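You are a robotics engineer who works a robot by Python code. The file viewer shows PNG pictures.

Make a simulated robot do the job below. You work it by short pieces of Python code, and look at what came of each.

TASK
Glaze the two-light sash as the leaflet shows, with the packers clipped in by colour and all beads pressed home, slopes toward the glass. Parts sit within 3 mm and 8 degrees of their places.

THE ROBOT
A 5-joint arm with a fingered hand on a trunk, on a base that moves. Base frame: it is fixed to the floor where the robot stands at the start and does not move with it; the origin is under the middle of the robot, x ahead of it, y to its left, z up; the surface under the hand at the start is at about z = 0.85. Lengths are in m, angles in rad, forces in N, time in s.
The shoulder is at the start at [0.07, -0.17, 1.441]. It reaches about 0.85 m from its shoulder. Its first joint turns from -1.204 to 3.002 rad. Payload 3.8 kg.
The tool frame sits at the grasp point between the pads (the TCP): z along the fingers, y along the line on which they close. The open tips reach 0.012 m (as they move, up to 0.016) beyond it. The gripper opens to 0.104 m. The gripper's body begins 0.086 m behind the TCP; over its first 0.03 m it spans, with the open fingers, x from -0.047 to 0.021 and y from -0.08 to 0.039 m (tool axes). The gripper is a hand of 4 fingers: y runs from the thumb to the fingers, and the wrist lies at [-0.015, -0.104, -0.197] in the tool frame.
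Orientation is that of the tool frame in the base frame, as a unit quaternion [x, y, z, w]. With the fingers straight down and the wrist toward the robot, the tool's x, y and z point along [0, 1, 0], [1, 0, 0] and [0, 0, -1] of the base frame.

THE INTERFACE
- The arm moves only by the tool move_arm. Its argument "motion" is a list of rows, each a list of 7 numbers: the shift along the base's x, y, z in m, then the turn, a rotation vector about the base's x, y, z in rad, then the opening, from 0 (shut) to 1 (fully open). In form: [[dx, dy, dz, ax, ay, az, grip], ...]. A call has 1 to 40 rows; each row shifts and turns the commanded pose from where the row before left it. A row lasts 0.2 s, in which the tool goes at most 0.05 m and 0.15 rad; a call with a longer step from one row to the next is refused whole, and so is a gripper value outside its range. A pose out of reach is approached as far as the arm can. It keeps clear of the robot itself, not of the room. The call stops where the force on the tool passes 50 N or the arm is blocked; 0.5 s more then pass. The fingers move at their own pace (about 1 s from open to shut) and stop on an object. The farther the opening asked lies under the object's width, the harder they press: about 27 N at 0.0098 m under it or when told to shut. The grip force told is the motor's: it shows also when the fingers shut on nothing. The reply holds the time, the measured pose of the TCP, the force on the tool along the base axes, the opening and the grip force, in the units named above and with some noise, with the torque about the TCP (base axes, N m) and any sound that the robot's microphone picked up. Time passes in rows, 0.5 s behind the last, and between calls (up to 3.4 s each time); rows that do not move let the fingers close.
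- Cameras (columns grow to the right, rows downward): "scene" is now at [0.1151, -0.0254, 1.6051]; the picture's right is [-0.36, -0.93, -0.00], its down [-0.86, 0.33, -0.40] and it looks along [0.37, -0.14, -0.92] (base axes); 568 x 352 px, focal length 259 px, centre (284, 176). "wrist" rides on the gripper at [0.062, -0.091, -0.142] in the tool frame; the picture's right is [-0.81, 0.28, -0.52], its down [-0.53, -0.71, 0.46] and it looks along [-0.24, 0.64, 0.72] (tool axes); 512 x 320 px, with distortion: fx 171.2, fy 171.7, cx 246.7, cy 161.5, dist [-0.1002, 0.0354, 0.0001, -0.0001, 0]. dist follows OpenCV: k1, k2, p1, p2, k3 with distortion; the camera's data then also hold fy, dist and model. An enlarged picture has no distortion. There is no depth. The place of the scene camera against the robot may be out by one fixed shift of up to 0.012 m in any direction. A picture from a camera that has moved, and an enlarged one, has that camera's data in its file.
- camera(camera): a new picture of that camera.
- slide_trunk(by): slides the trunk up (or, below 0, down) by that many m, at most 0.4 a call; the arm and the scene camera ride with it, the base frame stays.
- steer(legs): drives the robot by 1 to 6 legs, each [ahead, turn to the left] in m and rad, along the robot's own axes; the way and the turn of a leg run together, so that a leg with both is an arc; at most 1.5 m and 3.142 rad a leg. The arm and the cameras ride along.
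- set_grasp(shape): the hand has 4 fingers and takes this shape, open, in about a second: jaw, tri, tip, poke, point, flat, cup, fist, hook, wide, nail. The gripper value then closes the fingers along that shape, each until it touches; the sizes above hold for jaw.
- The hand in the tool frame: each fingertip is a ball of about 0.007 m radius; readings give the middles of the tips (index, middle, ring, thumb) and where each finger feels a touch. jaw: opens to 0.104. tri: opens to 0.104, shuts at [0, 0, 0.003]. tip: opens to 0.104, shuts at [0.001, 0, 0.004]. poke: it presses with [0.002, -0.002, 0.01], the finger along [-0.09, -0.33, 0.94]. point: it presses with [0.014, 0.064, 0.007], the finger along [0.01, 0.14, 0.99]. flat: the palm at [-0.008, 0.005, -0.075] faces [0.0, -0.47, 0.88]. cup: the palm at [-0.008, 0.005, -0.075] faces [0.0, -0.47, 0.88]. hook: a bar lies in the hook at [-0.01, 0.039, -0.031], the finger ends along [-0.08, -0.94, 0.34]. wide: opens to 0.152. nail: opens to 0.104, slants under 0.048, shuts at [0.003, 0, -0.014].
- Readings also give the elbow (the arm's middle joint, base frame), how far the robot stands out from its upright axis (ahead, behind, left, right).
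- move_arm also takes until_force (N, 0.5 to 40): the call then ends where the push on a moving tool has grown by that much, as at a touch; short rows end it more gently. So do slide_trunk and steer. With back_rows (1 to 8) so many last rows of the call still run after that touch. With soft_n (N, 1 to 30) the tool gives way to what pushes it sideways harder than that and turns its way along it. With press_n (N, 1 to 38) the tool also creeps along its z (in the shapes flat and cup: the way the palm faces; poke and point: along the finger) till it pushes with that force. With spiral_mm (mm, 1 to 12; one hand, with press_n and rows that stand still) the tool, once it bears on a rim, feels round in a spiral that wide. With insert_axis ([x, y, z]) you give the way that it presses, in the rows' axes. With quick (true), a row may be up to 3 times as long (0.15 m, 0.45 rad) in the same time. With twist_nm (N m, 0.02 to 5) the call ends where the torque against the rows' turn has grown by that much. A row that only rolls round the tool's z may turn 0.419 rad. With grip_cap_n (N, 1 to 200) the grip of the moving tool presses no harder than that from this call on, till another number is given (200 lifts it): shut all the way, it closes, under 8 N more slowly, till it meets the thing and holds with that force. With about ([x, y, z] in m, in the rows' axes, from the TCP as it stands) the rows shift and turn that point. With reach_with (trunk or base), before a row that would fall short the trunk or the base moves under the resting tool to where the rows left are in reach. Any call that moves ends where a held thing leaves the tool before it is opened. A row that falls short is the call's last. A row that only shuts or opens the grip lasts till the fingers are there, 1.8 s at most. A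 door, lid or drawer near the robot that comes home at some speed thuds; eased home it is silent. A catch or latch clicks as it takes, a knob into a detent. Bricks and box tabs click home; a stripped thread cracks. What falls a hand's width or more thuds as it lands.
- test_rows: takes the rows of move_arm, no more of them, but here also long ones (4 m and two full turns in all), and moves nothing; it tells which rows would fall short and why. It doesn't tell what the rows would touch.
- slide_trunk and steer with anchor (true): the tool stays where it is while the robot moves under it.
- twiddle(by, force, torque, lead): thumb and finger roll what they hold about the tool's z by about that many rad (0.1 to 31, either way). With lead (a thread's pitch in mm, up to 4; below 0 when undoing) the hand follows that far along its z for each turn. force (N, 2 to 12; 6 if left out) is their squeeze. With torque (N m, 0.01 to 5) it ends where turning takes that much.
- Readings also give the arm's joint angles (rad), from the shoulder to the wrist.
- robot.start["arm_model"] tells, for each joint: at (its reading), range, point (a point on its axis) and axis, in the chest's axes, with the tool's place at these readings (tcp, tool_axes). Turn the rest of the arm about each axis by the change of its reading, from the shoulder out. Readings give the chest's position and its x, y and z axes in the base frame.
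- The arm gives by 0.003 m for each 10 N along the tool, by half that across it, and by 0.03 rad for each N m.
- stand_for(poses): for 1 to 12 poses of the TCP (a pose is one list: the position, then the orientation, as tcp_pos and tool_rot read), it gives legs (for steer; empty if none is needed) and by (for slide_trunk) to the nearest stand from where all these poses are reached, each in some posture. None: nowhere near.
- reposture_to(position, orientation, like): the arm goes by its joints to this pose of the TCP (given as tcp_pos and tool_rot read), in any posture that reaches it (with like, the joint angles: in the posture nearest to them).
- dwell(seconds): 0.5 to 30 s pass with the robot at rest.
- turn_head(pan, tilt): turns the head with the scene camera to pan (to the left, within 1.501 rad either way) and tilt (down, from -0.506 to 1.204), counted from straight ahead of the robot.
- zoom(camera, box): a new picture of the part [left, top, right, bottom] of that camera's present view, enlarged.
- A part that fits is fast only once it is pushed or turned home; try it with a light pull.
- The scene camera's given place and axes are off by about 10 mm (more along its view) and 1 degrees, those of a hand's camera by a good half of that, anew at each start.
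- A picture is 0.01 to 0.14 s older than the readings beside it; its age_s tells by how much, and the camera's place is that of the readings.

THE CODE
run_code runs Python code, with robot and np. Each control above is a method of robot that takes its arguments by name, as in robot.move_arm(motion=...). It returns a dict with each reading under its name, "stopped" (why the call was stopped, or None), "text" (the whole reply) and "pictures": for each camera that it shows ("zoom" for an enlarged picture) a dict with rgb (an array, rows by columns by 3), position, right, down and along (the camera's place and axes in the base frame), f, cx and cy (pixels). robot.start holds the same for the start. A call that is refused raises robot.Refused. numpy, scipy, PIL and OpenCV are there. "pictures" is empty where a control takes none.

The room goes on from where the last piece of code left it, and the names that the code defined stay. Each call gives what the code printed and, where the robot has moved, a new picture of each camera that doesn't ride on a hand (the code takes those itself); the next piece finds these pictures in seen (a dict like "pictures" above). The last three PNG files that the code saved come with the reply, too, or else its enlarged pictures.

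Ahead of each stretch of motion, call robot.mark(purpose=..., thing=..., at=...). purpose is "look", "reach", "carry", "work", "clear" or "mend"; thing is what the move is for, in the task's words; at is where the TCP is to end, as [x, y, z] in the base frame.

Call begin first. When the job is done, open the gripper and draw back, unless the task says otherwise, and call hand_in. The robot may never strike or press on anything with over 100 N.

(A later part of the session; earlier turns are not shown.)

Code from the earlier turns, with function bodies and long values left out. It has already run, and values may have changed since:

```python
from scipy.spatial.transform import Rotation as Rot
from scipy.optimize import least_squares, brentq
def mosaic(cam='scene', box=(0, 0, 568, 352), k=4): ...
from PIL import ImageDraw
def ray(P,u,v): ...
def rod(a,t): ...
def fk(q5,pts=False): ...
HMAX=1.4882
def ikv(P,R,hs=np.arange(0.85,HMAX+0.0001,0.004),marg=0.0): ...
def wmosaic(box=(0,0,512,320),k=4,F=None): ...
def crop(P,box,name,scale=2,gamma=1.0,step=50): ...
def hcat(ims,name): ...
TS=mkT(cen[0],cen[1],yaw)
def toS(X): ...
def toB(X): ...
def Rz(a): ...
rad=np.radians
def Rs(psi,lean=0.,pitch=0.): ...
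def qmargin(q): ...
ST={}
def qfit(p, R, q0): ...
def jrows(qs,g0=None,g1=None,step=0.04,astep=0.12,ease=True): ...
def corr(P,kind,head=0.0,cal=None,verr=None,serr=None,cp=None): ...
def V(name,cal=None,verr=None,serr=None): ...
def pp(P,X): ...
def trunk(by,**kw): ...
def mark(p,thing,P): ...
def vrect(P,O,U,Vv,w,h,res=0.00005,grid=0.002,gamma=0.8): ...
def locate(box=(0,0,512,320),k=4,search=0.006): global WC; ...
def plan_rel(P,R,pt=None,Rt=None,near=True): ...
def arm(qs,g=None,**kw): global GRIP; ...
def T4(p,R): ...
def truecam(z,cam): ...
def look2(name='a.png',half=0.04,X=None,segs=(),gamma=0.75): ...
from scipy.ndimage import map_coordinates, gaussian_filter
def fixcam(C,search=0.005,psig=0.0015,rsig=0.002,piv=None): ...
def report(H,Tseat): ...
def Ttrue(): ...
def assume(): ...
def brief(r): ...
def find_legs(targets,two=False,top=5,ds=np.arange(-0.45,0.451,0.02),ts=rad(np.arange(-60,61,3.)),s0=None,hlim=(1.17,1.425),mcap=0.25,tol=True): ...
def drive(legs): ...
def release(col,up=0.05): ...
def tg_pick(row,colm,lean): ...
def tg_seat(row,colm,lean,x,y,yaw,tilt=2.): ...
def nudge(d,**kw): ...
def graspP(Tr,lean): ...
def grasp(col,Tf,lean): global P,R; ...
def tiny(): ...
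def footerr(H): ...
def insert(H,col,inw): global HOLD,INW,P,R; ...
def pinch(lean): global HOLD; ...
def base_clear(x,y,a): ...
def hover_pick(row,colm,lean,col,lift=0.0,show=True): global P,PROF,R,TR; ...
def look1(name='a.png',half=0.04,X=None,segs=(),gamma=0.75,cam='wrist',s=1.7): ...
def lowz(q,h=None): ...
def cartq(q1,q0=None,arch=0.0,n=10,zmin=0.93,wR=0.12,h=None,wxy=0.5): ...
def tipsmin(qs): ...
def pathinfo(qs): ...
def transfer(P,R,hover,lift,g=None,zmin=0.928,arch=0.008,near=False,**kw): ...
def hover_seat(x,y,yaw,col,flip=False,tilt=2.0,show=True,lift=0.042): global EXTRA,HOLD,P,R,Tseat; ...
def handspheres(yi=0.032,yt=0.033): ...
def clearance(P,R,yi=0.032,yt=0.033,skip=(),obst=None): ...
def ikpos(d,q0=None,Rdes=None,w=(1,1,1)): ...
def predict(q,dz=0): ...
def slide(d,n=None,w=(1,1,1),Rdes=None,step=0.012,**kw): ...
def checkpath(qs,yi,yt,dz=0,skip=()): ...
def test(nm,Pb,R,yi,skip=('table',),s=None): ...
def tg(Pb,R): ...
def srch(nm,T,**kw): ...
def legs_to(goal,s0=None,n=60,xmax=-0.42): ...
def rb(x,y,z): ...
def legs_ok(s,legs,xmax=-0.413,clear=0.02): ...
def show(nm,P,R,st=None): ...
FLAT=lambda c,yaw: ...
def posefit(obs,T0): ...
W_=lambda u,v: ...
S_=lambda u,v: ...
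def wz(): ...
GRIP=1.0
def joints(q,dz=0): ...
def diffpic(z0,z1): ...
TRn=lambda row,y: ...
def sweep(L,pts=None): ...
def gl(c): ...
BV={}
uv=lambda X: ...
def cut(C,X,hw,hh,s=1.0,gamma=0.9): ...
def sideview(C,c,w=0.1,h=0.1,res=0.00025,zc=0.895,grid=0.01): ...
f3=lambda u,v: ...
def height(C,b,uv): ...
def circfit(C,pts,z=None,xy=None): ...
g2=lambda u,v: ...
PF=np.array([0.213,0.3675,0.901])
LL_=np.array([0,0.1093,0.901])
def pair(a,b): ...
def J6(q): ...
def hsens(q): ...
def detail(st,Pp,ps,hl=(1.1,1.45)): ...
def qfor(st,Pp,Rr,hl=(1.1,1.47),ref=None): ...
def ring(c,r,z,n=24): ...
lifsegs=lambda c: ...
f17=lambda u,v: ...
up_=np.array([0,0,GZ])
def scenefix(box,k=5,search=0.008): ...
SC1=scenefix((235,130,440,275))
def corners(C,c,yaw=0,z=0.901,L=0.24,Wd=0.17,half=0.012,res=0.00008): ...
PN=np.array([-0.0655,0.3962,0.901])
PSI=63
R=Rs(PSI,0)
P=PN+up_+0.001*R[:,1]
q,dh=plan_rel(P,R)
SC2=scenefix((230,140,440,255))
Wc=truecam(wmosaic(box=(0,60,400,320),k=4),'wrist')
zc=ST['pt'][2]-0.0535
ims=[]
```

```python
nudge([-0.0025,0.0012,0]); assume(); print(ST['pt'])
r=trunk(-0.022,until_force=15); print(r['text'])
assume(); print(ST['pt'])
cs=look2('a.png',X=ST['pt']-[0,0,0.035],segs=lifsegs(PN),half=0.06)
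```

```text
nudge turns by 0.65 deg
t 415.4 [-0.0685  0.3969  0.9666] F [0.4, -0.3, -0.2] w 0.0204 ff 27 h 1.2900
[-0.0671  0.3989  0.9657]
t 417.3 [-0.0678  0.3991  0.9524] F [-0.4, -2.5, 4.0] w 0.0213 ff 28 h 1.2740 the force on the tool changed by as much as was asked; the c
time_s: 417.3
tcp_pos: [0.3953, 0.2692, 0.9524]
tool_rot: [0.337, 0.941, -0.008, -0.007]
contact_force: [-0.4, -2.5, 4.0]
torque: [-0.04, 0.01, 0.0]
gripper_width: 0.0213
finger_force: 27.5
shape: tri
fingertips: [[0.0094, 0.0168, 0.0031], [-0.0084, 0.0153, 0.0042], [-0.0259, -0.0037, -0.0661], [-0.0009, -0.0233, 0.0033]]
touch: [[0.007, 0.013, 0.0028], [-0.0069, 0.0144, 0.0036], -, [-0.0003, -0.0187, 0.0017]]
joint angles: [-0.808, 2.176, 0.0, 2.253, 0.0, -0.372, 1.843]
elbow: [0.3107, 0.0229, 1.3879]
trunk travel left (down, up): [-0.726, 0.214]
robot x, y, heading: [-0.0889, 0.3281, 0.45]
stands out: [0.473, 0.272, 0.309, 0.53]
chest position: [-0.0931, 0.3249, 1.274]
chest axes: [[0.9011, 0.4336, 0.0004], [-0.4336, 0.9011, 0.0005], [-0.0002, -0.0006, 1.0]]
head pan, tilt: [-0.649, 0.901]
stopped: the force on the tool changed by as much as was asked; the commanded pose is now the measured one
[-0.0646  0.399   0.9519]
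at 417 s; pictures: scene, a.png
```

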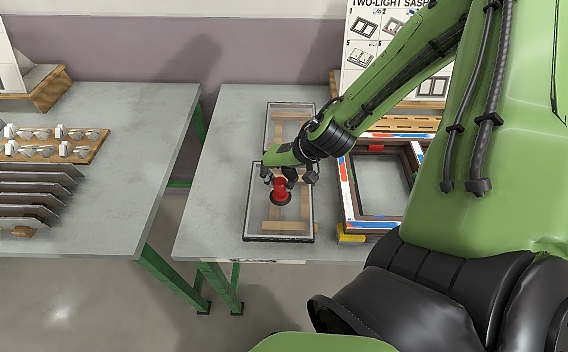

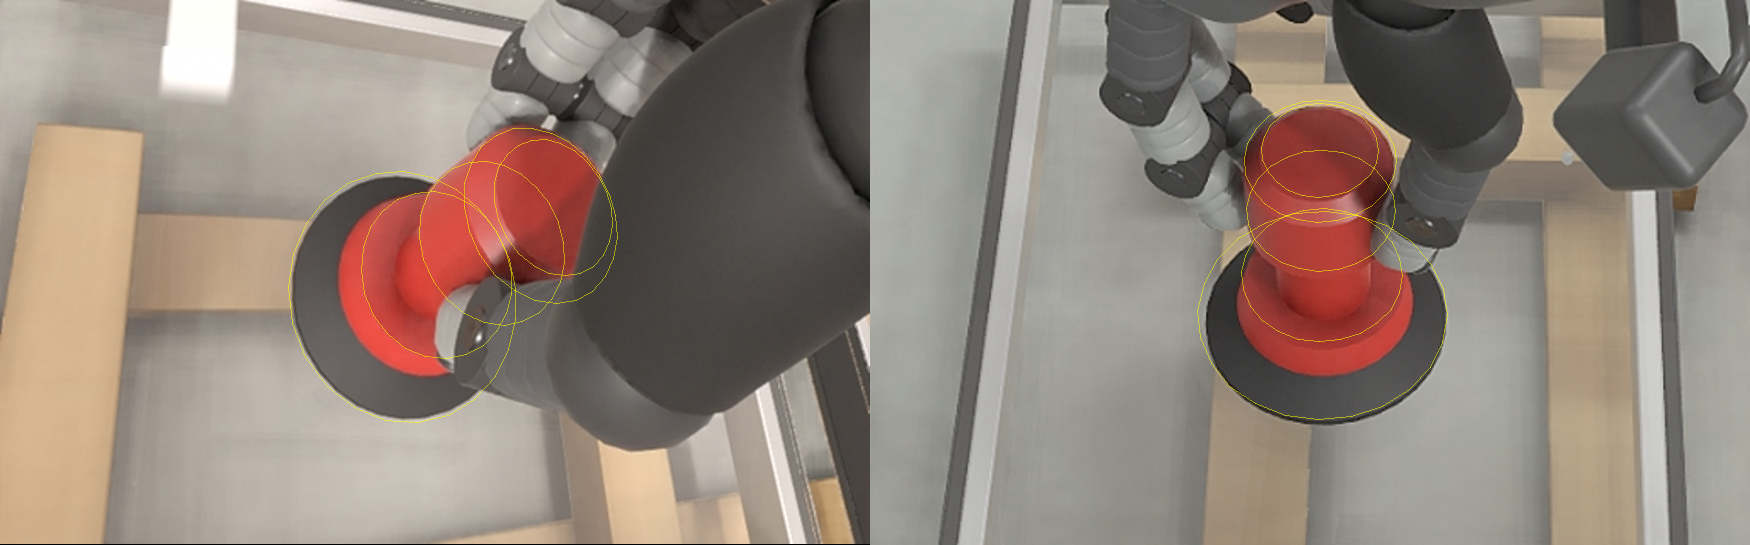

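```python
mark('carry','near pane',LL_+up_)
r=trunk(0.013); print(r['torque'],r.get('touch'),r.get('heard'))
r=brief(robot.dwell(seconds=0.5)); print(r['torque'],[ (k,r[k]) for k in r if 'mean' in k])
assume(); print(ST['pt'])
cs=look2('a.png',X=ST['pt']-[0,0,0.05],half=0.12)
```

```text
t 418.2 [-0.0657  0.3958  0.9633] F [0.5, 1.0, -10.1] w 0.0204 ff 27 h 1.2870
[0.03, 0.02, -0.01] [[0.0063, 0.0141, 0.0043], [-0.0061, 0.0148, 0.004], None, [0.0001, -0.0176, 0.0015]] None
t 419.0 [-0.0656  0.396   0.9637] F [-0.4, -0.3, -9.8] w 0.0204 ff 26 h 1.2870
[0.0, -0.01, -0.02] [('mean force', [-0.04, -0.12, -9.9])]
[-0.0643  0.3968  0.9633]
at 419 s; pictures: scene, a.png
```

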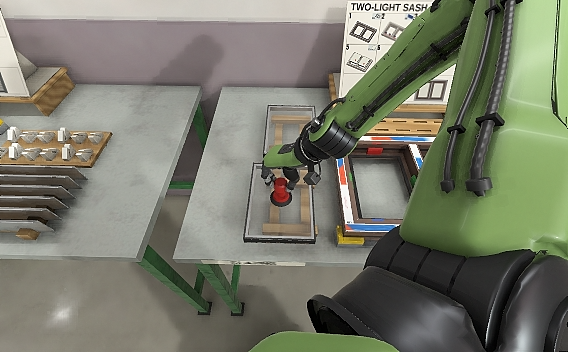

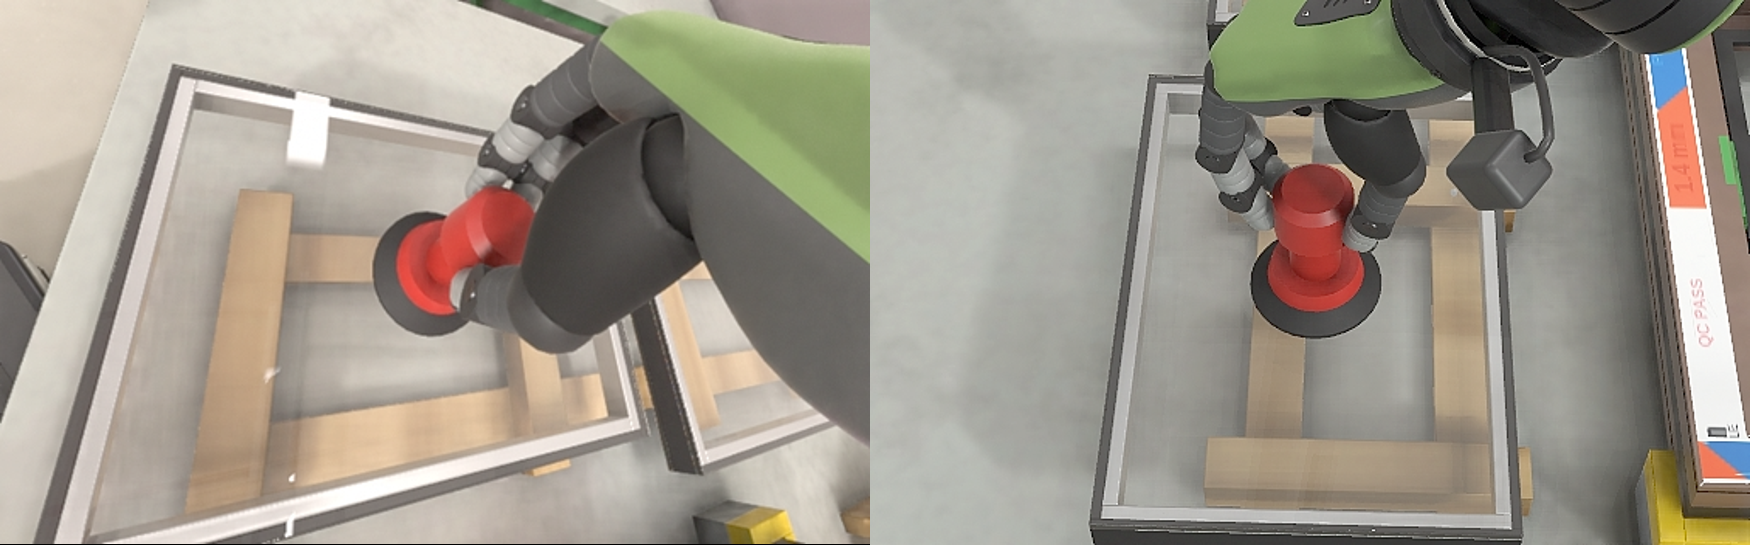

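```python
PL,PW=0.12,0.085; INS=0.00415; DEP=0.0013
def pane_obs(C,T,search=0.005,n=36):
    im=gaussian_filter(np.asarray(C['rgb']).astype(float),(0.7,0.7,0)); lum=im.mean(2); sat=im.max(2)-im.min(2); Hh,Ww=lum.shape; out=[]
    s=np.arange(-search-0.002,search+0.0021,0.0001); al=np.linspace(-0.002,0.002,7)
    for ax,sg in ((0,1),(0,-1),(1,1),(1,-1)):
        e=(PL,PW)[ax]-INS; ln=(PL,PW)[1-ax]-0.014; N=np.zeros(3); N[ax]=-sg; A=np.zeros(3); A[1-ax]=1
        for t in np.linspace(-ln,ln,n):
            X0=-N*e+A*t+[0,0,-DEP]; X=X0+s[:,None,None]*N+al[None,:,None]*A
            uv=pp(C,toB(X@T[:3,:3].T+T[:3,3]))-0.5
            if uv.min()<2 or uv[...,0].max()>Ww-3 or uv[...,1].max()>Hh-3: continue
            f=map_coordinates(lum,[uv[...,1],uv[...,0]],order=1).mean(1); sa=map_coordinates(sat,[uv[...,1],uv[...,0]],order=1).mean(1)
            g=np.gradient(gaussian_filter(f,2)); i=20+np.argmax(g[20:-20]); lo=f[i-16:i-8].mean(); hi=f[i+8:i+18].mean()
            if hi<1.55*lo or hi<90 or sa[i+8:i+18].mean()>0.16*hi or sa[i-16:i-8].mean()>0.25*lo+6: continue
            w=np.maximum(g[i-8:i+9],0)**2; so=np.sum(w*s[i-8:i+9])/w.sum()
            out.append((C,pp(C,toB((T@np.r_[X0+so*N,1])[:3])),ax,sg))
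    return out
def pane_fit(cams,T0,zsig=0.001,tsig=0.03,search=0.005):
    T=T0; x=np.zeros(6); TT=lambda x:T4(T0[:3,3]+x[:3],Rot.from_rotvec(x[3:]).as_matrix()@T0[:3,:3])
    for it in range(2):
        ob=sum([pane_obs(C,TT(x),search if it==0 else 0.0012) for C in cams],[])
        O=np.array([toS(o[0]['position']) for o in ob]); Dv=np.array([TS[:3,:3].T@ray(o[0],*o[1]) for o in ob]); ax=np.array([o[2] for o in ob]); sg=np.array([o[3] for o in ob])
        def res(x):
            Ti=np.linalg.inv(TT(x)); o=O@Ti[:3,:3].T+Ti[:3,3]; d=Dv@Ti[:3,:3].T; X=o+d*((-DEP-o[:,2])/d[:,2])[:,None]
            return np.r_[(X[np.arange(len(ax)),ax]*sg-np.where(ax==0,PL,PW)+INS)/0.0002*0.4,x[2]/zsig,x[3:5]/tsig]
        s=least_squares(res,x,loss='cauchy',x_scale=0.001); x=s.x
    r=s.fun[:-3]*0.5; cnt=[[int(np.sum([(o[0] is C) and o[2]==a and o[3]==b for o in ob])) for a,b in ((0,1),(0,-1),(1,1),(1,-1))] for C in cams]
    T=TT(x); sd=np.sqrt(np.diag(np.linalg.pinv(s.jac.T@s.jac)))
    print('  pane',np.round(T[:3,3],4),'rot deg',np.round(np.degrees(Rot.from_matrix(T[:3,:3]).as_rotvec()),2),'med mm %.2f'%np.median(np.abs(r)),cnt,'sd',np.round(sd[:3]*1000,1),np.round(np.degrees(sd[3:]),2)); return T
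def pane_segs(T,d=0.0):
    c=[(T@[a*PL,b*PW,-d,1])[:3] for a,b in ((1,1),(1,-1),(-1,-1),(-1,1))]; return list(zip(c,c[1:]+c[:1]))
print('check on the lying pane'); T0=T4(PN,Rz(rad(-0.6))); pane_fit([SC1],T0); pane_fit([SC2],T0); pane_fit([SC1,SC2],T0); pane_fit([Wc],T0,zsig=0.005)
Wc2=truecam(wmosaic(box=(0,60,400,320),k=4),'wrist'); SC3=scenefix((230,140,440,255))
T0=T4([PN[0],PN[1],ST['pt'][2]-0.054],Rz(rad(-0.6))); print('hanging')
Tw=pane_fit([Wc2],T0,zsig=0.005); Ts=pane_fit([SC3],T0,zsig=0.002)
HP=np.linalg.inv(Ttrue())@Tw; print(HP, ST['Rt']); tiny()
```

```text
check on the lying pane
  pane [-0.0657  0.3961  0.9025] rot deg [-0.01  0.57 -0.6 ] med mm 0.07 [[19, 36, 36, 36]] sd [0.3 0.1 0.6] [0.19 0.11 0.06]
  pane [-0.0658  0.396   0.9016] rot deg [ 0.16  0.42 -0.51] med mm 0.05 [[10, 36, 36, 28]] sd [0.3 0.1 0.5] [0.2  0.1  0.06]
  pane [-0.0655  0.3961  0.9016] rot deg [ 0.08  0.36 -0.56] med mm 0.14 [[19, 36, 36, 36], [9, 36, 36, 27]] sd [0.2 0.1 0.3] [0.16 0.07 0.05]
  pane [-0.0627  0.397   0.899 ] rot deg [ 0.75 -0.15 -0.53] med mm 0.03 [[10, 36, 22, 34]] sd [0.1 0.1 0.2] [0.26 0.2  0.06]
scene fix n 100 med 0.02, fix mm [0.5 0.5 0.2] mrad [ 0.3 -0.3 -0.1] sd [1.1 1.  1.4]
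hanging
  pane [-0.0638  0.3945  0.9095] rot deg [ 0.91  1.48 -0.16] med mm 0.03 [[11, 36, 21, 32]] sd [0.1 0.1 0.2] [0.28 0.2  0.06]
  pane [-0.066   0.3951  0.9112] rot deg [ 0.44  1.99 -0.02] med mm 0.04 [[5, 36, 36, 25]] sd [0.3 0.1 0.5] [0.28 0.13 0.07]
[[-0.8903  0.4548 -0.0235 -0.0018]
 [ 0.4552  0.8903 -0.0158 -0.0011]
 [ 0.0138 -0.0248 -0.9996  0.0538]
 [ 0.      0.      0.      1.    ]] [[-0.8892  0.4573 -0.0121]
 [ 0.4574  0.8892 -0.0089]
 [ 0.0067 -0.0135 -0.9999]]
at 419 s; pictures: a.png
```

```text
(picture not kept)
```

```python
from scipy.spatial.transform import Slerp
def flatpath(Pd,Rd,n=8,bow=np.zeros(3)):
    qs=[];dhs=[]; S_=Slerp([0,1],Rot.from_matrix([ST['Rt'],Rd])); q0=ST['q'].copy()
    try:
        p0,R0_=fk(q0); A=ST['cR'].T@TS[:3,:3]; h=ST['cp'][2]; ref=q0
        for s in np.linspace(0,1,n+1)[1:]:
            Pp=ST['pt']+s*(Pd-ST['pt'])+np.sin(np.pi*s)*bow; Pp[2]=Pd[2]; Rr=S_(s).as_matrix()
            k=ikv(p0+A@(Pp-ST['pt'])+[0,0,h],A@Rr@ST['Rt'].T@A.T@R0_,hs=np.arange(1.0,HMAX+0.15,0.003),marg=0.01)[0]
            hh,ref=min(k,key=lambda u:np.abs(u[1]-ref).sum()); qs.append(ref); dhs.append(hh-h)
    finally: pass
    return qs,np.array(dhs)
Tpd=T4(LL_,np.eye(3)); Tt=Tpd@np.linalg.inv(HP); P=Tt[:3,3]; R=Tt[:3,:3]
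qs,dhs=flatpath(P,R); print(np.round(ST['cp'][2]+dhs,3)); print(np.round(qs,2))
up=dhs[-1]+0.052
for x in qs:
    T_=T4(*predict(x,up))@HP; print(np.round(T_[:3,3],3),'lowest %.3f'%min(a[2] for a,b in pane_segs(T_,0.02)))
print(ST['cp'][2]+up); tiny()
```

```text
[1.315 1.346 1.373 1.395 1.411 1.423 1.43  1.432]
[[-0.87  1.99  2.17 -0.33  1.65]
 [-0.91  1.85  2.08 -0.25  1.5 ]
 [-0.94  1.74  1.98 -0.16  1.38]
 [-0.96  1.65  1.87 -0.06  1.29]
 [-0.98  1.59  1.76  0.05  1.22]
 [-0.99  1.54  1.65  0.16  1.17]
 [-1.    1.5   1.53  0.27  1.13]
 [-1.    1.48  1.42  0.39  1.1 ]]
[-0.056  0.359  1.07 ] lowest 1.046
[-0.048  0.323  1.039] lowest 1.016
[-0.04   0.288  1.012] lowest 0.990
[-0.032  0.252  0.991] lowest 0.969
[-0.024  0.216  0.974] lowest 0.952
[-0.016  0.181  0.962] lowest 0.941
[-0.008  0.145  0.955] lowest 0.935
[-0.     0.109  0.953] lowest 0.933
1.4841983656043536
at 419 s; pictures: a.png
```

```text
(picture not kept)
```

```python
r=trunk(up+0.001); print(r['torque'])
r=arm(qs,step=0.018,astep=0.05); print(r['torque'],r.get('touch'))
brief(robot.turn_head(pan=-0.85,tilt=0.9)) if False else None
locate((0,0,512,320)); print(ST['pt']-P)
Tw=pane_fit([WC],Ttrue()@HP,zsig=0.005)
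crop(WC,(0,0,9999,9999),'a.png',0.6,0.9,0)
```

```text
t 421.9 [-0.0657  0.3951  1.1642] F [-0.5, 0.1, -9.9] w 0.0204 ff 27 h 1.4880
[0.02, 0.0, 0.02]
TEST would fall short: row 16 (row 16: the arm can't take that pose from this posture; short by 0.009 m and 0.0 rad; no clear posture reaches the last pose from here; with reach_with the robot looks for a place from which the rows are in reach)
fingertips at the last pose, as now bent (base frame): [[0.401, -0.005, 1.004], [0.415, -0.016, 1.005], [0.414, -0.041, 1.076], [0.383, -0.042, 1.006]]
Traceback (most recent call last):
  File "code180", line 2, in <module>
    r=arm(qs,step=0.018,astep=0.05); print(r['torque'],r.get('touch'))
  File "code42", line 16, in arm
    if t.get('would fall short'): print('TEST',t['text'][:400]); raise RuntimeError('short')
                                                                 ^^^^^^^^^^^^^^^^^^^^^^^^^^^
RuntimeError: short
at 422 s; pictures: scene
```

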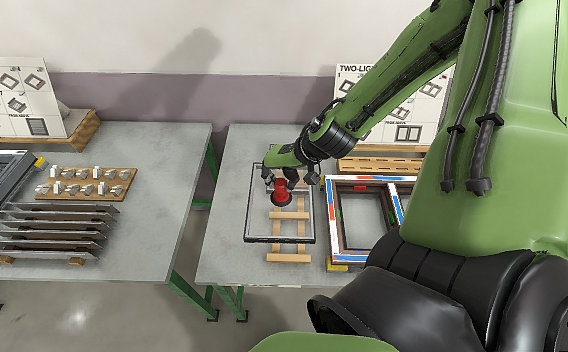

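```python
assume(); print(ST['q'],ST['pt'],ST['Rt'])
qf,_=qfit(ST['cR'].T@(ST['p']-ST['cp']),ST['cR'].T@ST['R'],ST['q'])[:2]; print(qf,_)
qs,dhs=flatpath(P,R); print(np.round(ST['cp'][2]+dhs,3))
rows,QQ=jrows([ST['q']]+qs,step=0.018,astep=0.05); rows=np.array(rows); print(len(rows))
for dz in (0.01,0,-0.005,-0.01,-0.02):
    rr=rows.copy(); rr[:,2]+=dz/len(rr); t=robot.test_rows(motion=rr.tolist()); print(dz,t['text'][:260].replace('\n',' | '))
tiny()
```

```text
[-0.813  2.161  2.25  -0.37   1.827] [-0.0644  0.3982  1.1636] [[-0.8903  0.4553 -0.0112]
 [ 0.4554  0.8903 -0.0085]
 [ 0.0061 -0.0126 -0.9999]]
[-0.8099  2.1604  2.2489 -0.3677  1.826 ] [-0.0011 -0.0012  0.0014 -0.0001  0.0005  0.    ]
[1.316 1.347 1.374 1.396 1.412 1.424 1.431 1.433]
20
0.01 would fall short: row 6, 10, 12, 13, 14, 15, 16, 17, 18, 19, 20 (row 6: the arm can't take that pose from this posture; short by 0.018 m and 0.0 rad; no clear posture reaches the last pose from here; with reach_with the robot looks for a place from which the r
0 would fall short: row 16 (row 16: the arm can't take that pose from this posture; short by 0.009 m and 0.0 rad; no clear posture reaches the last pose from here; with reach_with the robot looks for a place from which the rows are in reach) | fingertips at the la
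-0.005 every row is in reach | fingertips at the last pose, as now bent (base frame): [[0.401, -0.006, 0.999], [0.415, -0.017, 1.0], [0.414, -0.042, 1.071], [0.383, -0.043, 1.001]]
-0.01 would fall short: row 8 (row 8: the arm can't take that pose from this posture; short by 0.009 m and 0.0 rad; no clear posture reaches the last pose from here; with reach_with the robot looks for a place from which the rows are in reach) | fingertips at the last
-0.02 would fall short: row 4, 9, 16, 19 (row 4: the arm can't take that pose from this posture; short by 0.01 m and 0.0 rad; no clear posture reaches the last pose from here; with reach_with the robot looks for a place from which the rows are in reach) | fingertips a
at 422 s; pictures: scene, a.png
```

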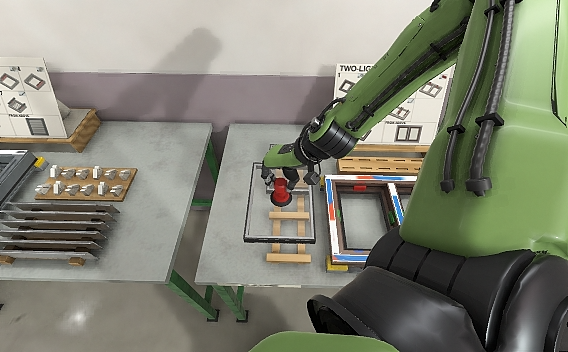

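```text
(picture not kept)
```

```python
def arm(qs,g=None,dzs=(0,-0.002,0.002,-0.005,0.005),**kw):
    global GRIP
    if g is not None: GRIP=float(g)
    rows,QQ=jrows([ST['q']]+list(qs),step=kw.pop('step',0.04),astep=kw.pop('astep',0.12)); rows=np.array(rows)
    for dz in dzs:
        rr=rows.copy(); rr[:,2]+=dz/len(rr); t=robot.test_rows(motion=rr.tolist())
        if not t.get('would fall short'): break
    else: print('TEST',t['text'][:300]); raise RuntimeError('short')
    if dz: print('  dz',dz)
    return brief(robot.move_arm(motion=rr.tolist(),**kw))
r=arm(qs,step=0.018,astep=0.05); print(r['torque'],r.get('touch'))
locate((0,0,512,320)); print(ST['pt']-P)
Tw=pane_fit([WC],Ttrue()@HP,zsig=0.005)
crop(WC,(0,0,9999,9999),'a.png',0.6,0.9,0)
```

```text
dz -0.002
t 427.2 [-0.0046  0.1131  1.0077] F [-0.2, 0.5, -9.4] w 0.0198 ff 27 h 1.4864
[0.0, 0.02, -0.01] [[0.0079, 0.0145, 0.0029], [-0.0066, 0.0133, 0.0041], None, [0.0005, -0.0176, 0.0039]]
true TCP [-0.0028  0.1144  1.007 ] n 65 med 0.05, fix mm [ 0.5  0.2 -1. ] mrad [ 0.  -0.1 -0.3] sd [0.3 0.3 0.2]
[-0.0009  0.002   0.0522]
  pane [-0.001   0.1118  0.9529] rot deg [ 0.48 -0.07 -0.8 ] med mm 0.03 [[11, 36, 24, 33]] sd [0.1 0.1 0.2] [0.27 0.19 0.06]
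at 427 s; pictures: scene, a.png
```

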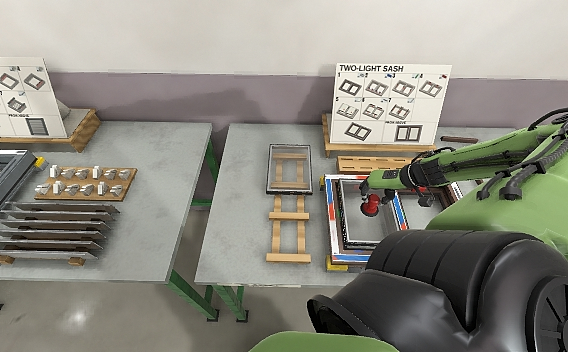

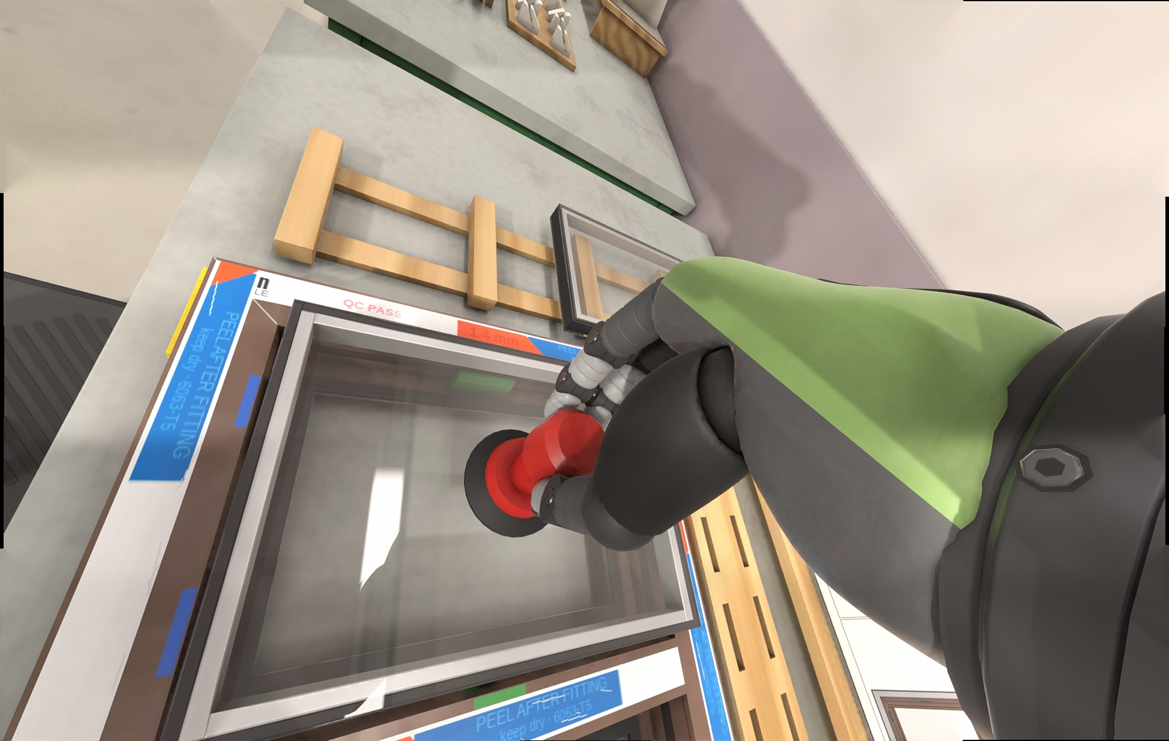

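```python
def pane_align(Tpd,Tw):
    global HP,P,R
    HP=np.linalg.inv(Ttrue())@Tw; Tt=Tpd@np.linalg.inv(HP); P=Tt[:3,3]; R=Tt[:3,:3]
    q,dh=plan_rel(P,R); return q,dh
q,dh=pane_align(Tpd,Tw); print(dh)
arm([q],step=0.003,astep=0.008); assume()
z=(Ttrue()@HP)[2,3]; print(z)
trunk(0.928-z,until_force=4)
locate((0,0,512,320)); Tw=pane_fit([WC],Ttrue()@HP,zsig=0.005)
SC3=scenefix((310,160,425,275)); Ts=pane_fit([SC3],Tw,zsig=0.0005,tsig=0.005)
crop(SC3,(0,0,700,620),'a.png',1.3,0.8,0)
```

```text
-0.05285991533580736
t 428.8 [-0.0037  0.1105  1.0085] F [0.1, 0.2, -9.3] w 0.0198 ff 27 h 1.4877
0.9541567309227952
t 430.9 [-0.0032  0.1099  0.9827] F [0.3, 0.7, -8.4] w 0.0198 ff 27 h 1.4617
true TCP [-0.0022  0.1114  0.982 ] n 107 med 0.04, fix mm [ 1.8 -0.4  0.1] mrad [-0.9 -0.7  0.1] sd [0.2 0.3 0.2]
  pane [-0.0003  0.1084  0.928 ] rot deg [ 0.09 -0.17 -0.09] med mm 0.02 [[11, 36, 24, 33]] sd [0.1 0.1 0.2] [0.27 0.19 0.06]
scene fix n 150 med 0.02, fix mm [0.3 0.3 0.1] mrad [ 0.5 -0.4 -0.2] sd [1.2 1.1 1.3]
  pane [-0.0007  0.1095  0.9284] rot deg [-1.19  0.04 -0.09] med mm 0.07 [[19, 21, 36, 19]] sd [0.7 0.3 1. ] [0.25 0.17 0.08]
at 431 s; pictures: scene, a.png
```

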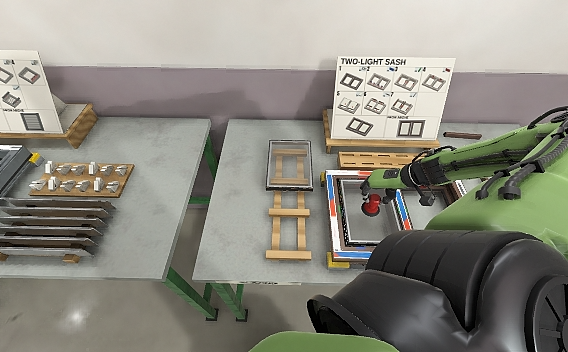

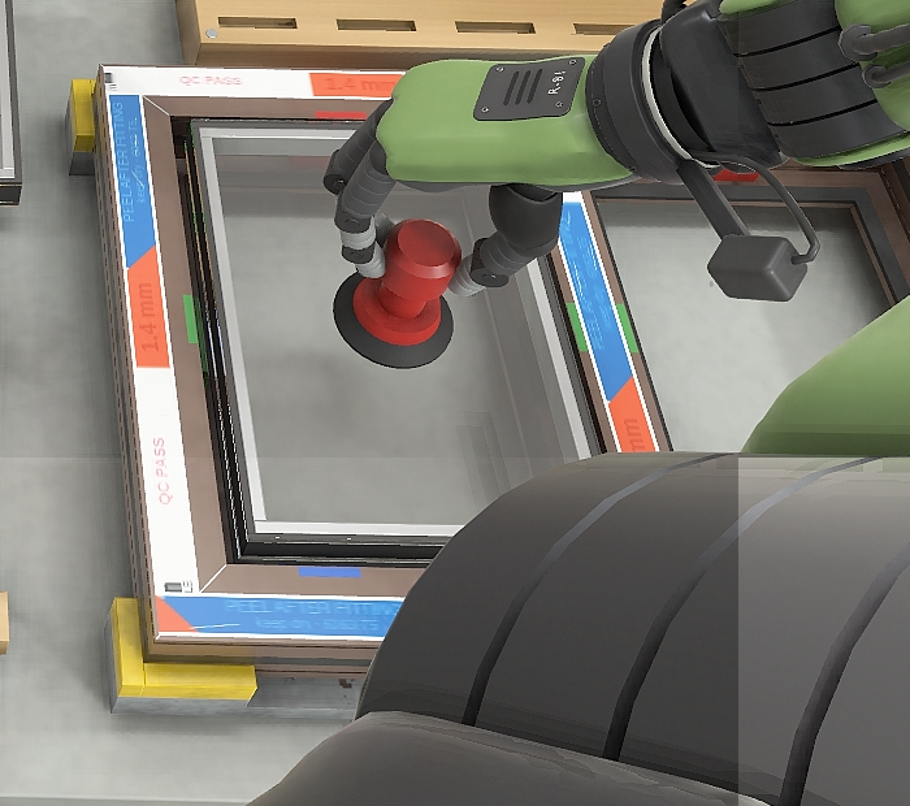

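```python
r=trunk(-0.034,until_force=13); print(r['torque'],r.get('heard'))
locate((0,0,512,320)); Tw=pane_fit([WC],Ttrue()@HP,zsig=0.005)
crop(WC,(0,350,1300,1236),'a.png',0.9,0.8,0)
```

```text
t 432.9 [-0.0016  0.1091  0.969 ] F [0.4, 1.0, -9.8] w 0.0202 ff 26 h 1.4471 the force on the tool changed by as much as was asked; the c
[0.04, -0.04, 0.04] None
true TCP [-0.0013  0.1109  0.9687] n 109 med 0.05, fix mm [0.7 1.  0.2] mrad [-0.3 -0.2 -0.3] sd [0.2 0.2 0.2]
  pane [0.0006 0.1081 0.9144] rot deg [0.56 0.57 0.58] med mm 0.03 [[11, 36, 24, 31]] sd [0.1 0.1 0.2] [0.28 0.19 0.06]
at 433 s; pictures: scene, a.png
```

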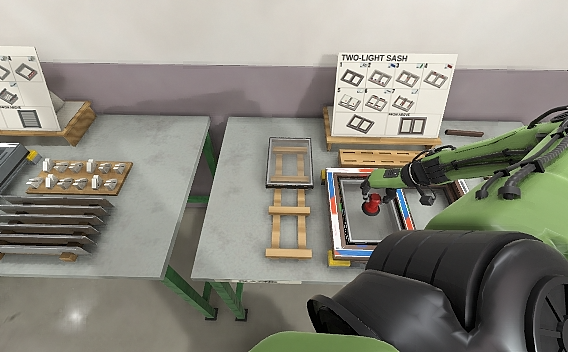

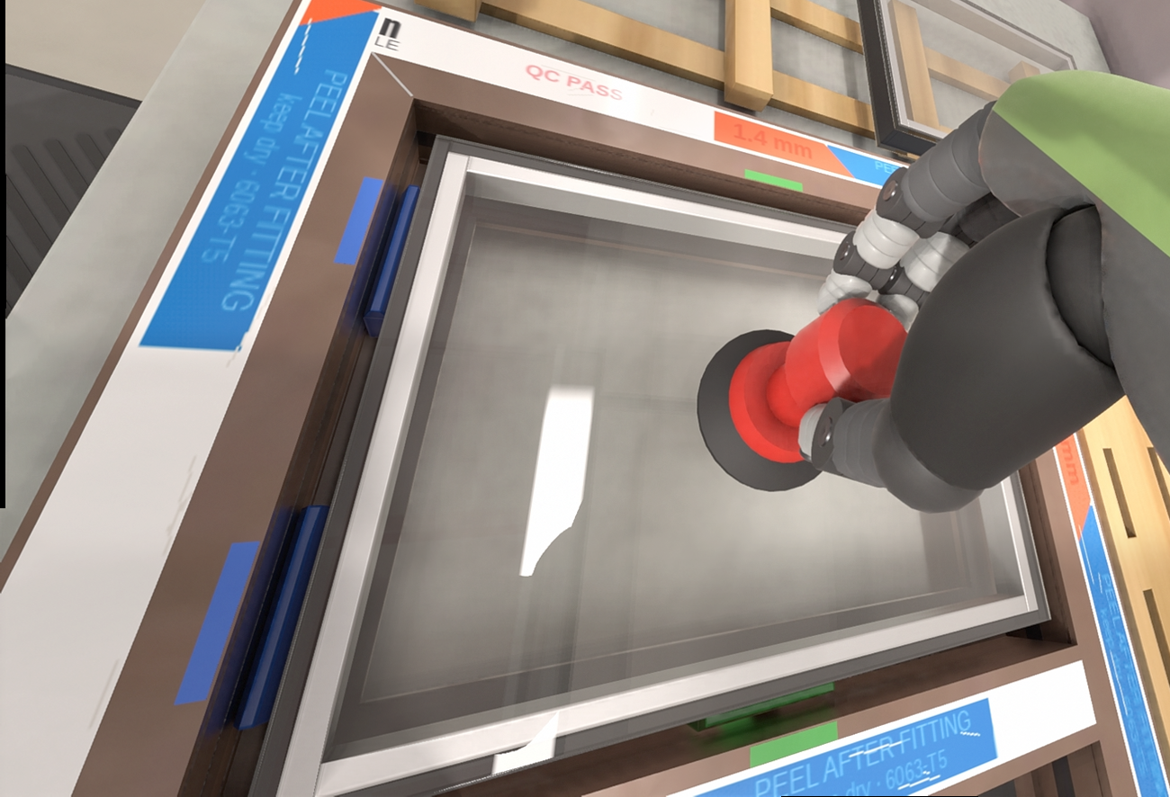

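```python
r=trunk(-0.019,until_force=14); print(r['torque'],r.get('heard'))
locate((0,0,512,320)); Tw=pane_fit([WC],Ttrue()@HP,zsig=0.005)
crop(WC,(0,350,1300,1236),'a.png',0.9,0.8,0)
```

```text
t 434.6 [-0.0014  0.1102  0.9594] F [-2.1, 0.3, -3.4] w 0.0192 ff 27 h 1.4365 the force on the tool changed by as much as was asked; the c
[0.07, 0.07, 0.05] None
true TCP [-0.0009  0.1113  0.9579] n 104 med 0.05, fix mm [ 0.7 -0.8 -1.4] mrad [-0.6  0.2 -0.1] sd [0.2 0.3 0.2]
  pane [0.001  0.1081 0.9042] rot deg [ 0.7  -0.24  0.33] med mm 0.03 [[11, 36, 24, 31]] sd [0.1 0.1 0.2] [0.28 0.19 0.06]
at 435 s; pictures: scene, a.png
```

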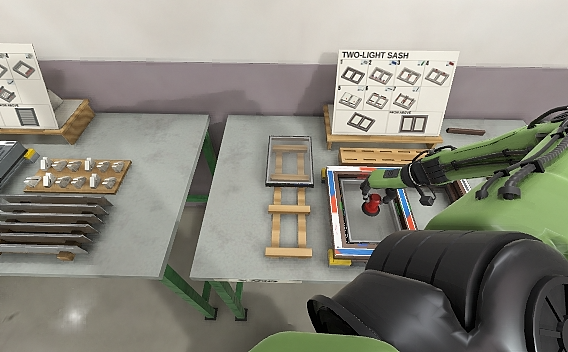

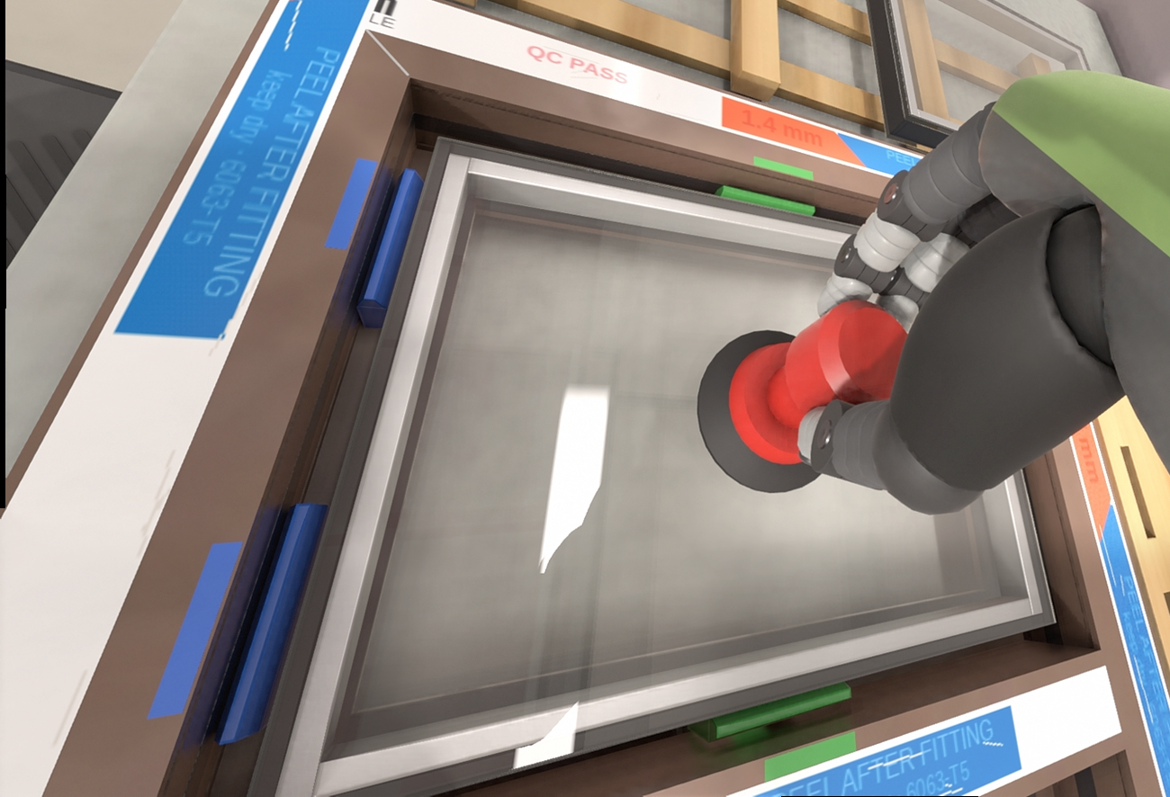

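```python
r=trunk(-0.009,until_force=16); print(r['torque'],r.get('heard'))
locate((0,0,512,320)); Tw=pane_fit([WC],Ttrue()@HP,zsig=0.005)
SC3=scenefix((310,160,425,275)); Ts=pane_fit([SC3],Tw,zsig=0.002,tsig=0.005)
crop(WC,(0,350,1300,1236),'a.png',0.9,0.8,0)
```

```text
t 435.8 [-0.0014  0.1101  0.9597] F [1.5, 1.2, -8.9] w 0.0195 ff 27 h 1.4365 the force on the tool changed by as much as was asked; the c
[0.11, 0.02, 0.04] None
true TCP [-0.0008  0.1114  0.9582] n 105 med 0.04, fix mm [ 0.2  0.2 -0.1] mrad [-0.4  0.2 -0.4] sd [0.2 0.2 0.2]
  pane [0.0011 0.1083 0.9042] rot deg [ 0.69 -0.21 -0.22] med mm 0.04 [[11, 36, 24, 32]] sd [0.1 0.1 0.2] [0.27 0.19 0.06]
scene fix n 154 med 0.02, fix mm [0.3 0.3 0.1] mrad [ 0.5 -0.4 -0.2] sd [1.2 1.  1.3]
  pane [-0.0001  0.1097  0.9058] rot deg [-0.31  0.25 -0.25] med mm 0.05 [[18, 21, 36, 19]] sd [0.8 0.4 1.3] [0.28 0.2  0.08]
at 436 s; pictures: scene, a.png
```

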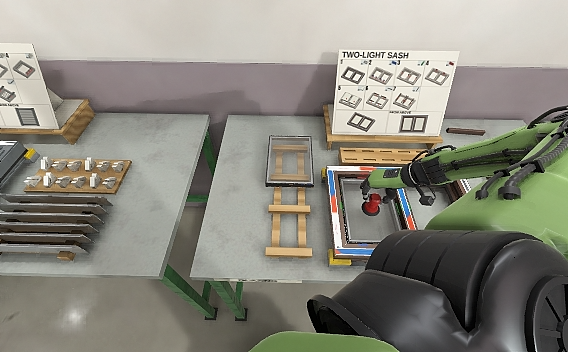

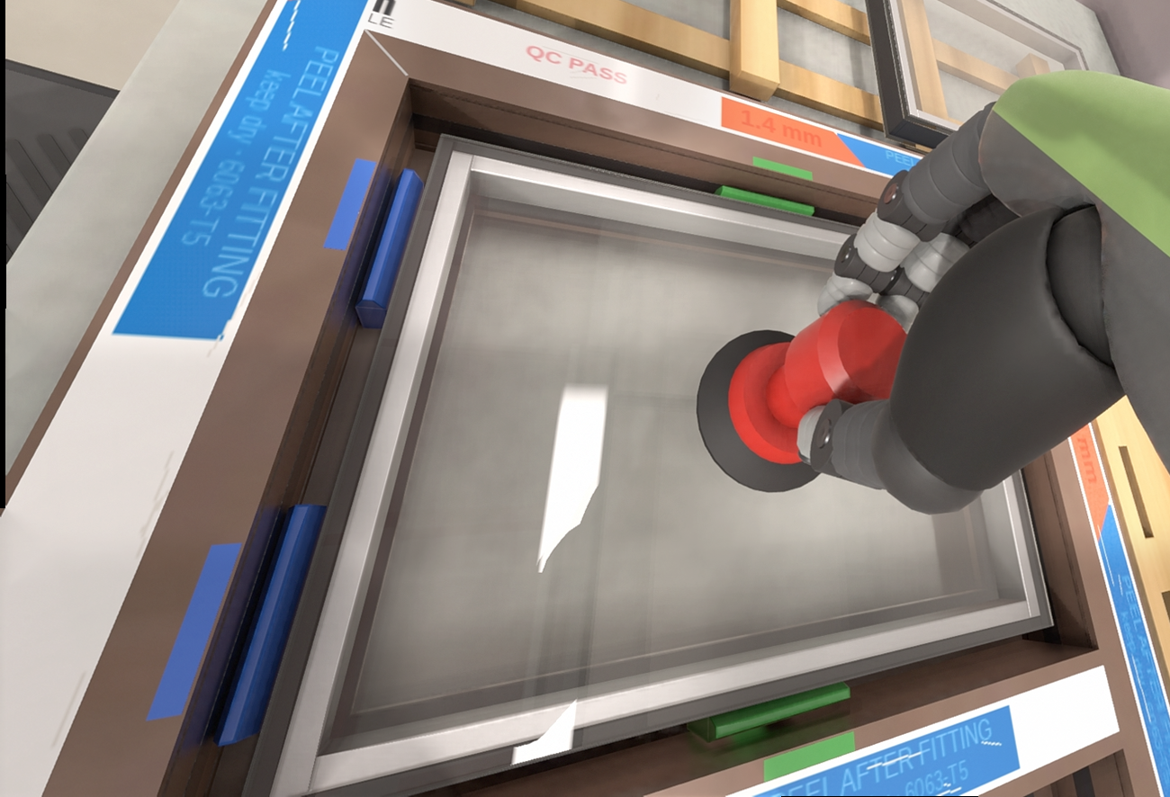

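```python
r=trunk(-0.004); print(r['torque'],r.get('heard'))
locate((0,0,512,320)); Tw=pane_fit([WC],Ttrue()@HP,zsig=0.005)
tiny()
```

```text
t 436.8 [-0.0021  0.1098  0.9579] F [-2.4, -1.9, 4.7] w 0.0196 ff 27 h 1.4325
[0.05, 0.06, 0.03] None
true TCP [-0.0006  0.1121  0.9576] n 104 med 0.06, fix mm [ 0.1 -0.4 -0. ] mrad [-0.   0.3 -2.4] sd [0.2 0.3 0.2]
  pane [0.0012 0.1086 0.9042] rot deg [ 0.67 -0.17 -0.09] med mm 0.04 [[11, 36, 24, 31]] sd [0.1 0.1 0.2] [0.28 0.19 0.06]
at 437 s; pictures: scene, a.png
```

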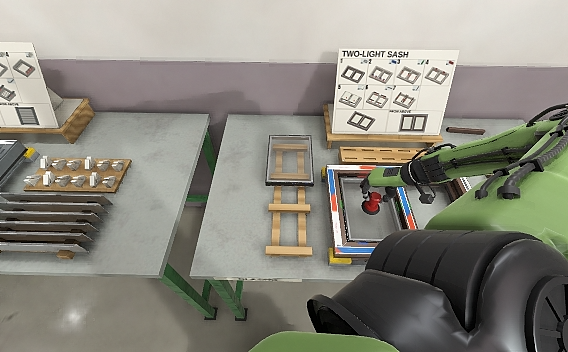

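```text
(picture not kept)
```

```python
Tf1=pane_fit([BV['b2'],SC1],T4(PF,np.eye(3)),zsig=0.003,tsig=0.003)
xf=(Tf1@[-PL,0,0,1])[0]
a=vrect(BV['b2'],[xf,0.42,0.89],[0,-1,0],[0,0,1],0.04,0.04,res=0.0001,grid=0.002,gamma=0.6)
b=vrect(SC1,[xf,0.30,0.89],[0,-1,0],[0,0,1],0.04,0.04,res=0.0001,grid=0.002,gamma=0.6)
c=vrect(Wc,[xf,0.31,0.89],[0,-1,0],[0,0,1],0.04,0.04,res=0.0001,grid=0.002,gamma=0.6)
hcat([a,b,c],'a.png')
# the gasket's inner face at the far side of the left light, from earlier views
ims=[vrect(C,[0.106,0.14,0.88],[0,-1,0],[0,0,1],0.04,0.05,res=0.0001,grid=0.002,gamma=0.5) for C in (BV['b2'],SC1,V('M2'))]
hcat(ims,'b.png')
```

```text
pane [0.2115 0.3667 0.9033] rot deg [0.15 0.32 0.04] med mm 0.12 [[36, 36, 36, 36], [25, 18, 0, 1]] sd [0.6 0.3 0.7] [0.11 0.07 0.05]
at 437 s; pictures: a.png, b.png
```

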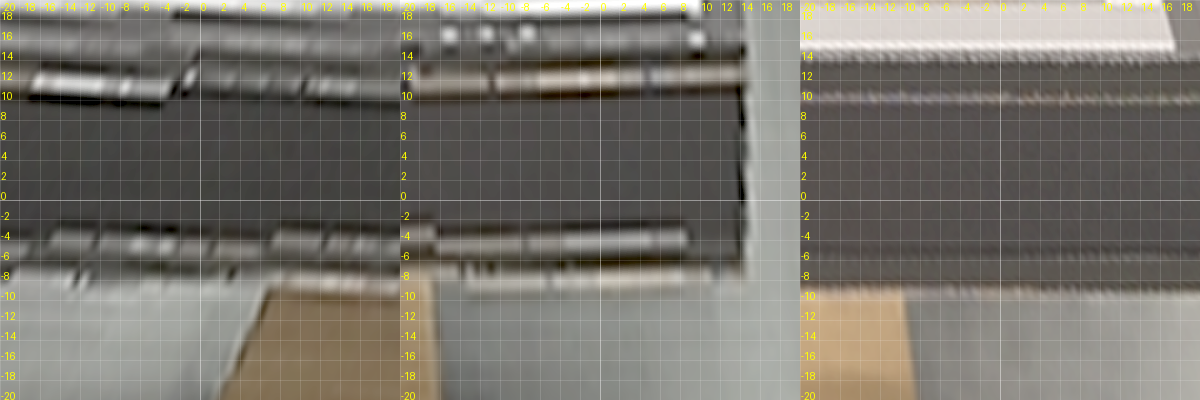

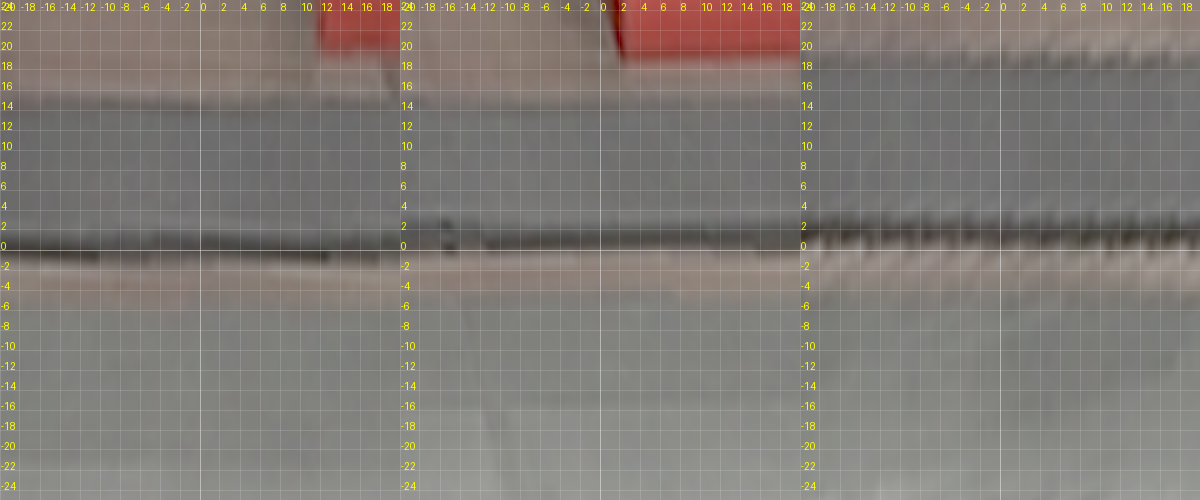

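```python
mark('clear','suction lifter off the pane',ST['pt']+[0,0,0.03])
r=trunk(0.008,until_force=22); print(r['torque'],r.get('heard'))
locate((0,0,512,320)); Tw=pane_fit([WC],Ttrue()@HP,zsig=0.005)
tiny()
```

```text
t 438.0 [-0.0013  0.1105  0.9639] F [-0.8, -0.2, -9.8] w 0.0193 ff 27 h 1.4399
[0.06, -0.02, -0.01] None
true TCP [-0.0006  0.1113  0.9625] n 104 med 0.06, fix mm [ 0.4 -0.7 -0.7] mrad [-1.1  0.1 -0.7] sd [0.2 0.3 0.2]
  pane [0.0012 0.1082 0.9084] rot deg [ 0.75 -0.03 -0.13] med mm 0.03 [[11, 36, 24, 32]] sd [0.1 0.1 0.2] [0.28 0.19 0.06]
at 438 s; pictures: scene, a.png
```

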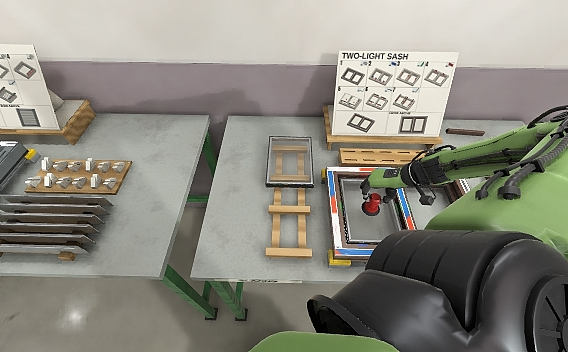

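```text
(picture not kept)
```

```python
mark('work','suction lifter, peeled off the pane',ST['pt'])
r=trunk(-0.0075); assume(); print(ST['pt'],r['torque'])
def peelpose(phi,ang,rim=0.029):
    d=np.array([np.cos(rad(phi)),np.sin(rad(phi)),0]); piv=(Ttrue()@np.r_[HP[:3,3]*[0,0,1]+[0,-0.001,0],1])[:3]+rim*d
    Q=rod(np.cross([0,0,1.],d),rad(ang)); return piv+Q@(ST['pt']-piv),Q@ST['Rt']
for phi in range(0,360,20):
    try:
        o=[plan_rel(*peelpose(phi,a)) for a in (5,10,15)]; print(phi,[round(x[1]*1000,1) for x in o],round(qmargin(o[-1][0]),2))
    except RuntimeError: print(phi,'no')
tiny()
```

```text
t 438.9 [-0.0011  0.111   0.9572] F [-2.6, -1.6, 6.0] w 0.0196 ff 27 h 1.4324
[-0.0002  0.1105  0.9571] [0.02, 0.02, -0.01]
0 [np.float64(-10.9), np.float64(-23.5), np.float64(-38.7)] 0.04
20 no
40 no
60 no
80 no
100 [np.float64(7.2), np.float64(11.5), np.float64(13.6)] 0.03
120 [np.float64(10.5), np.float64(17.0), np.float64(19.3)] 0.11
140 [np.float64(13.3), np.float64(23.4), np.float64(30.9)] 0.2
160 [np.float64(15.2), np.float64(29.3), np.float64(44.1)] 0.26
180 [np.float64(15.6), np.float64(31.9), np.float64(50.5)] 0.31
200 [np.float64(14.0), np.float64(29.4), np.float64(46.4)] 0.32
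220 [np.float64(10.6), np.float64(22.0), np.float64(33.5)] 0.33
240 [np.float64(5.7), np.float64(11.0), np.float64(15.0)] 0.31
260 [np.float64(0.2), np.float64(-1.5), np.float64(-5.5)] 0.29
280 [np.float64(-5.1), np.float64(-13.4), np.float64(-24.8)] 0.25
300 [np.float64(-9.3), np.float64(-22.6), np.float64(-39.8)] 0.21
320 [np.float64(-11.8), np.float64(-27.7), np.float64(-47.8)] 0.16
340 [np.float64(-12.3), np.float64(-27.8), np.float64(-47.3)] 0.1
at 439 s; pictures: scene, a.png
```

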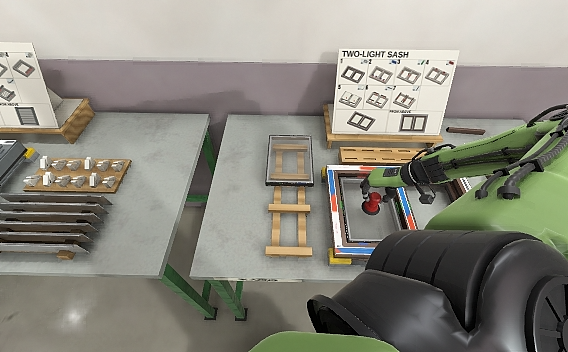

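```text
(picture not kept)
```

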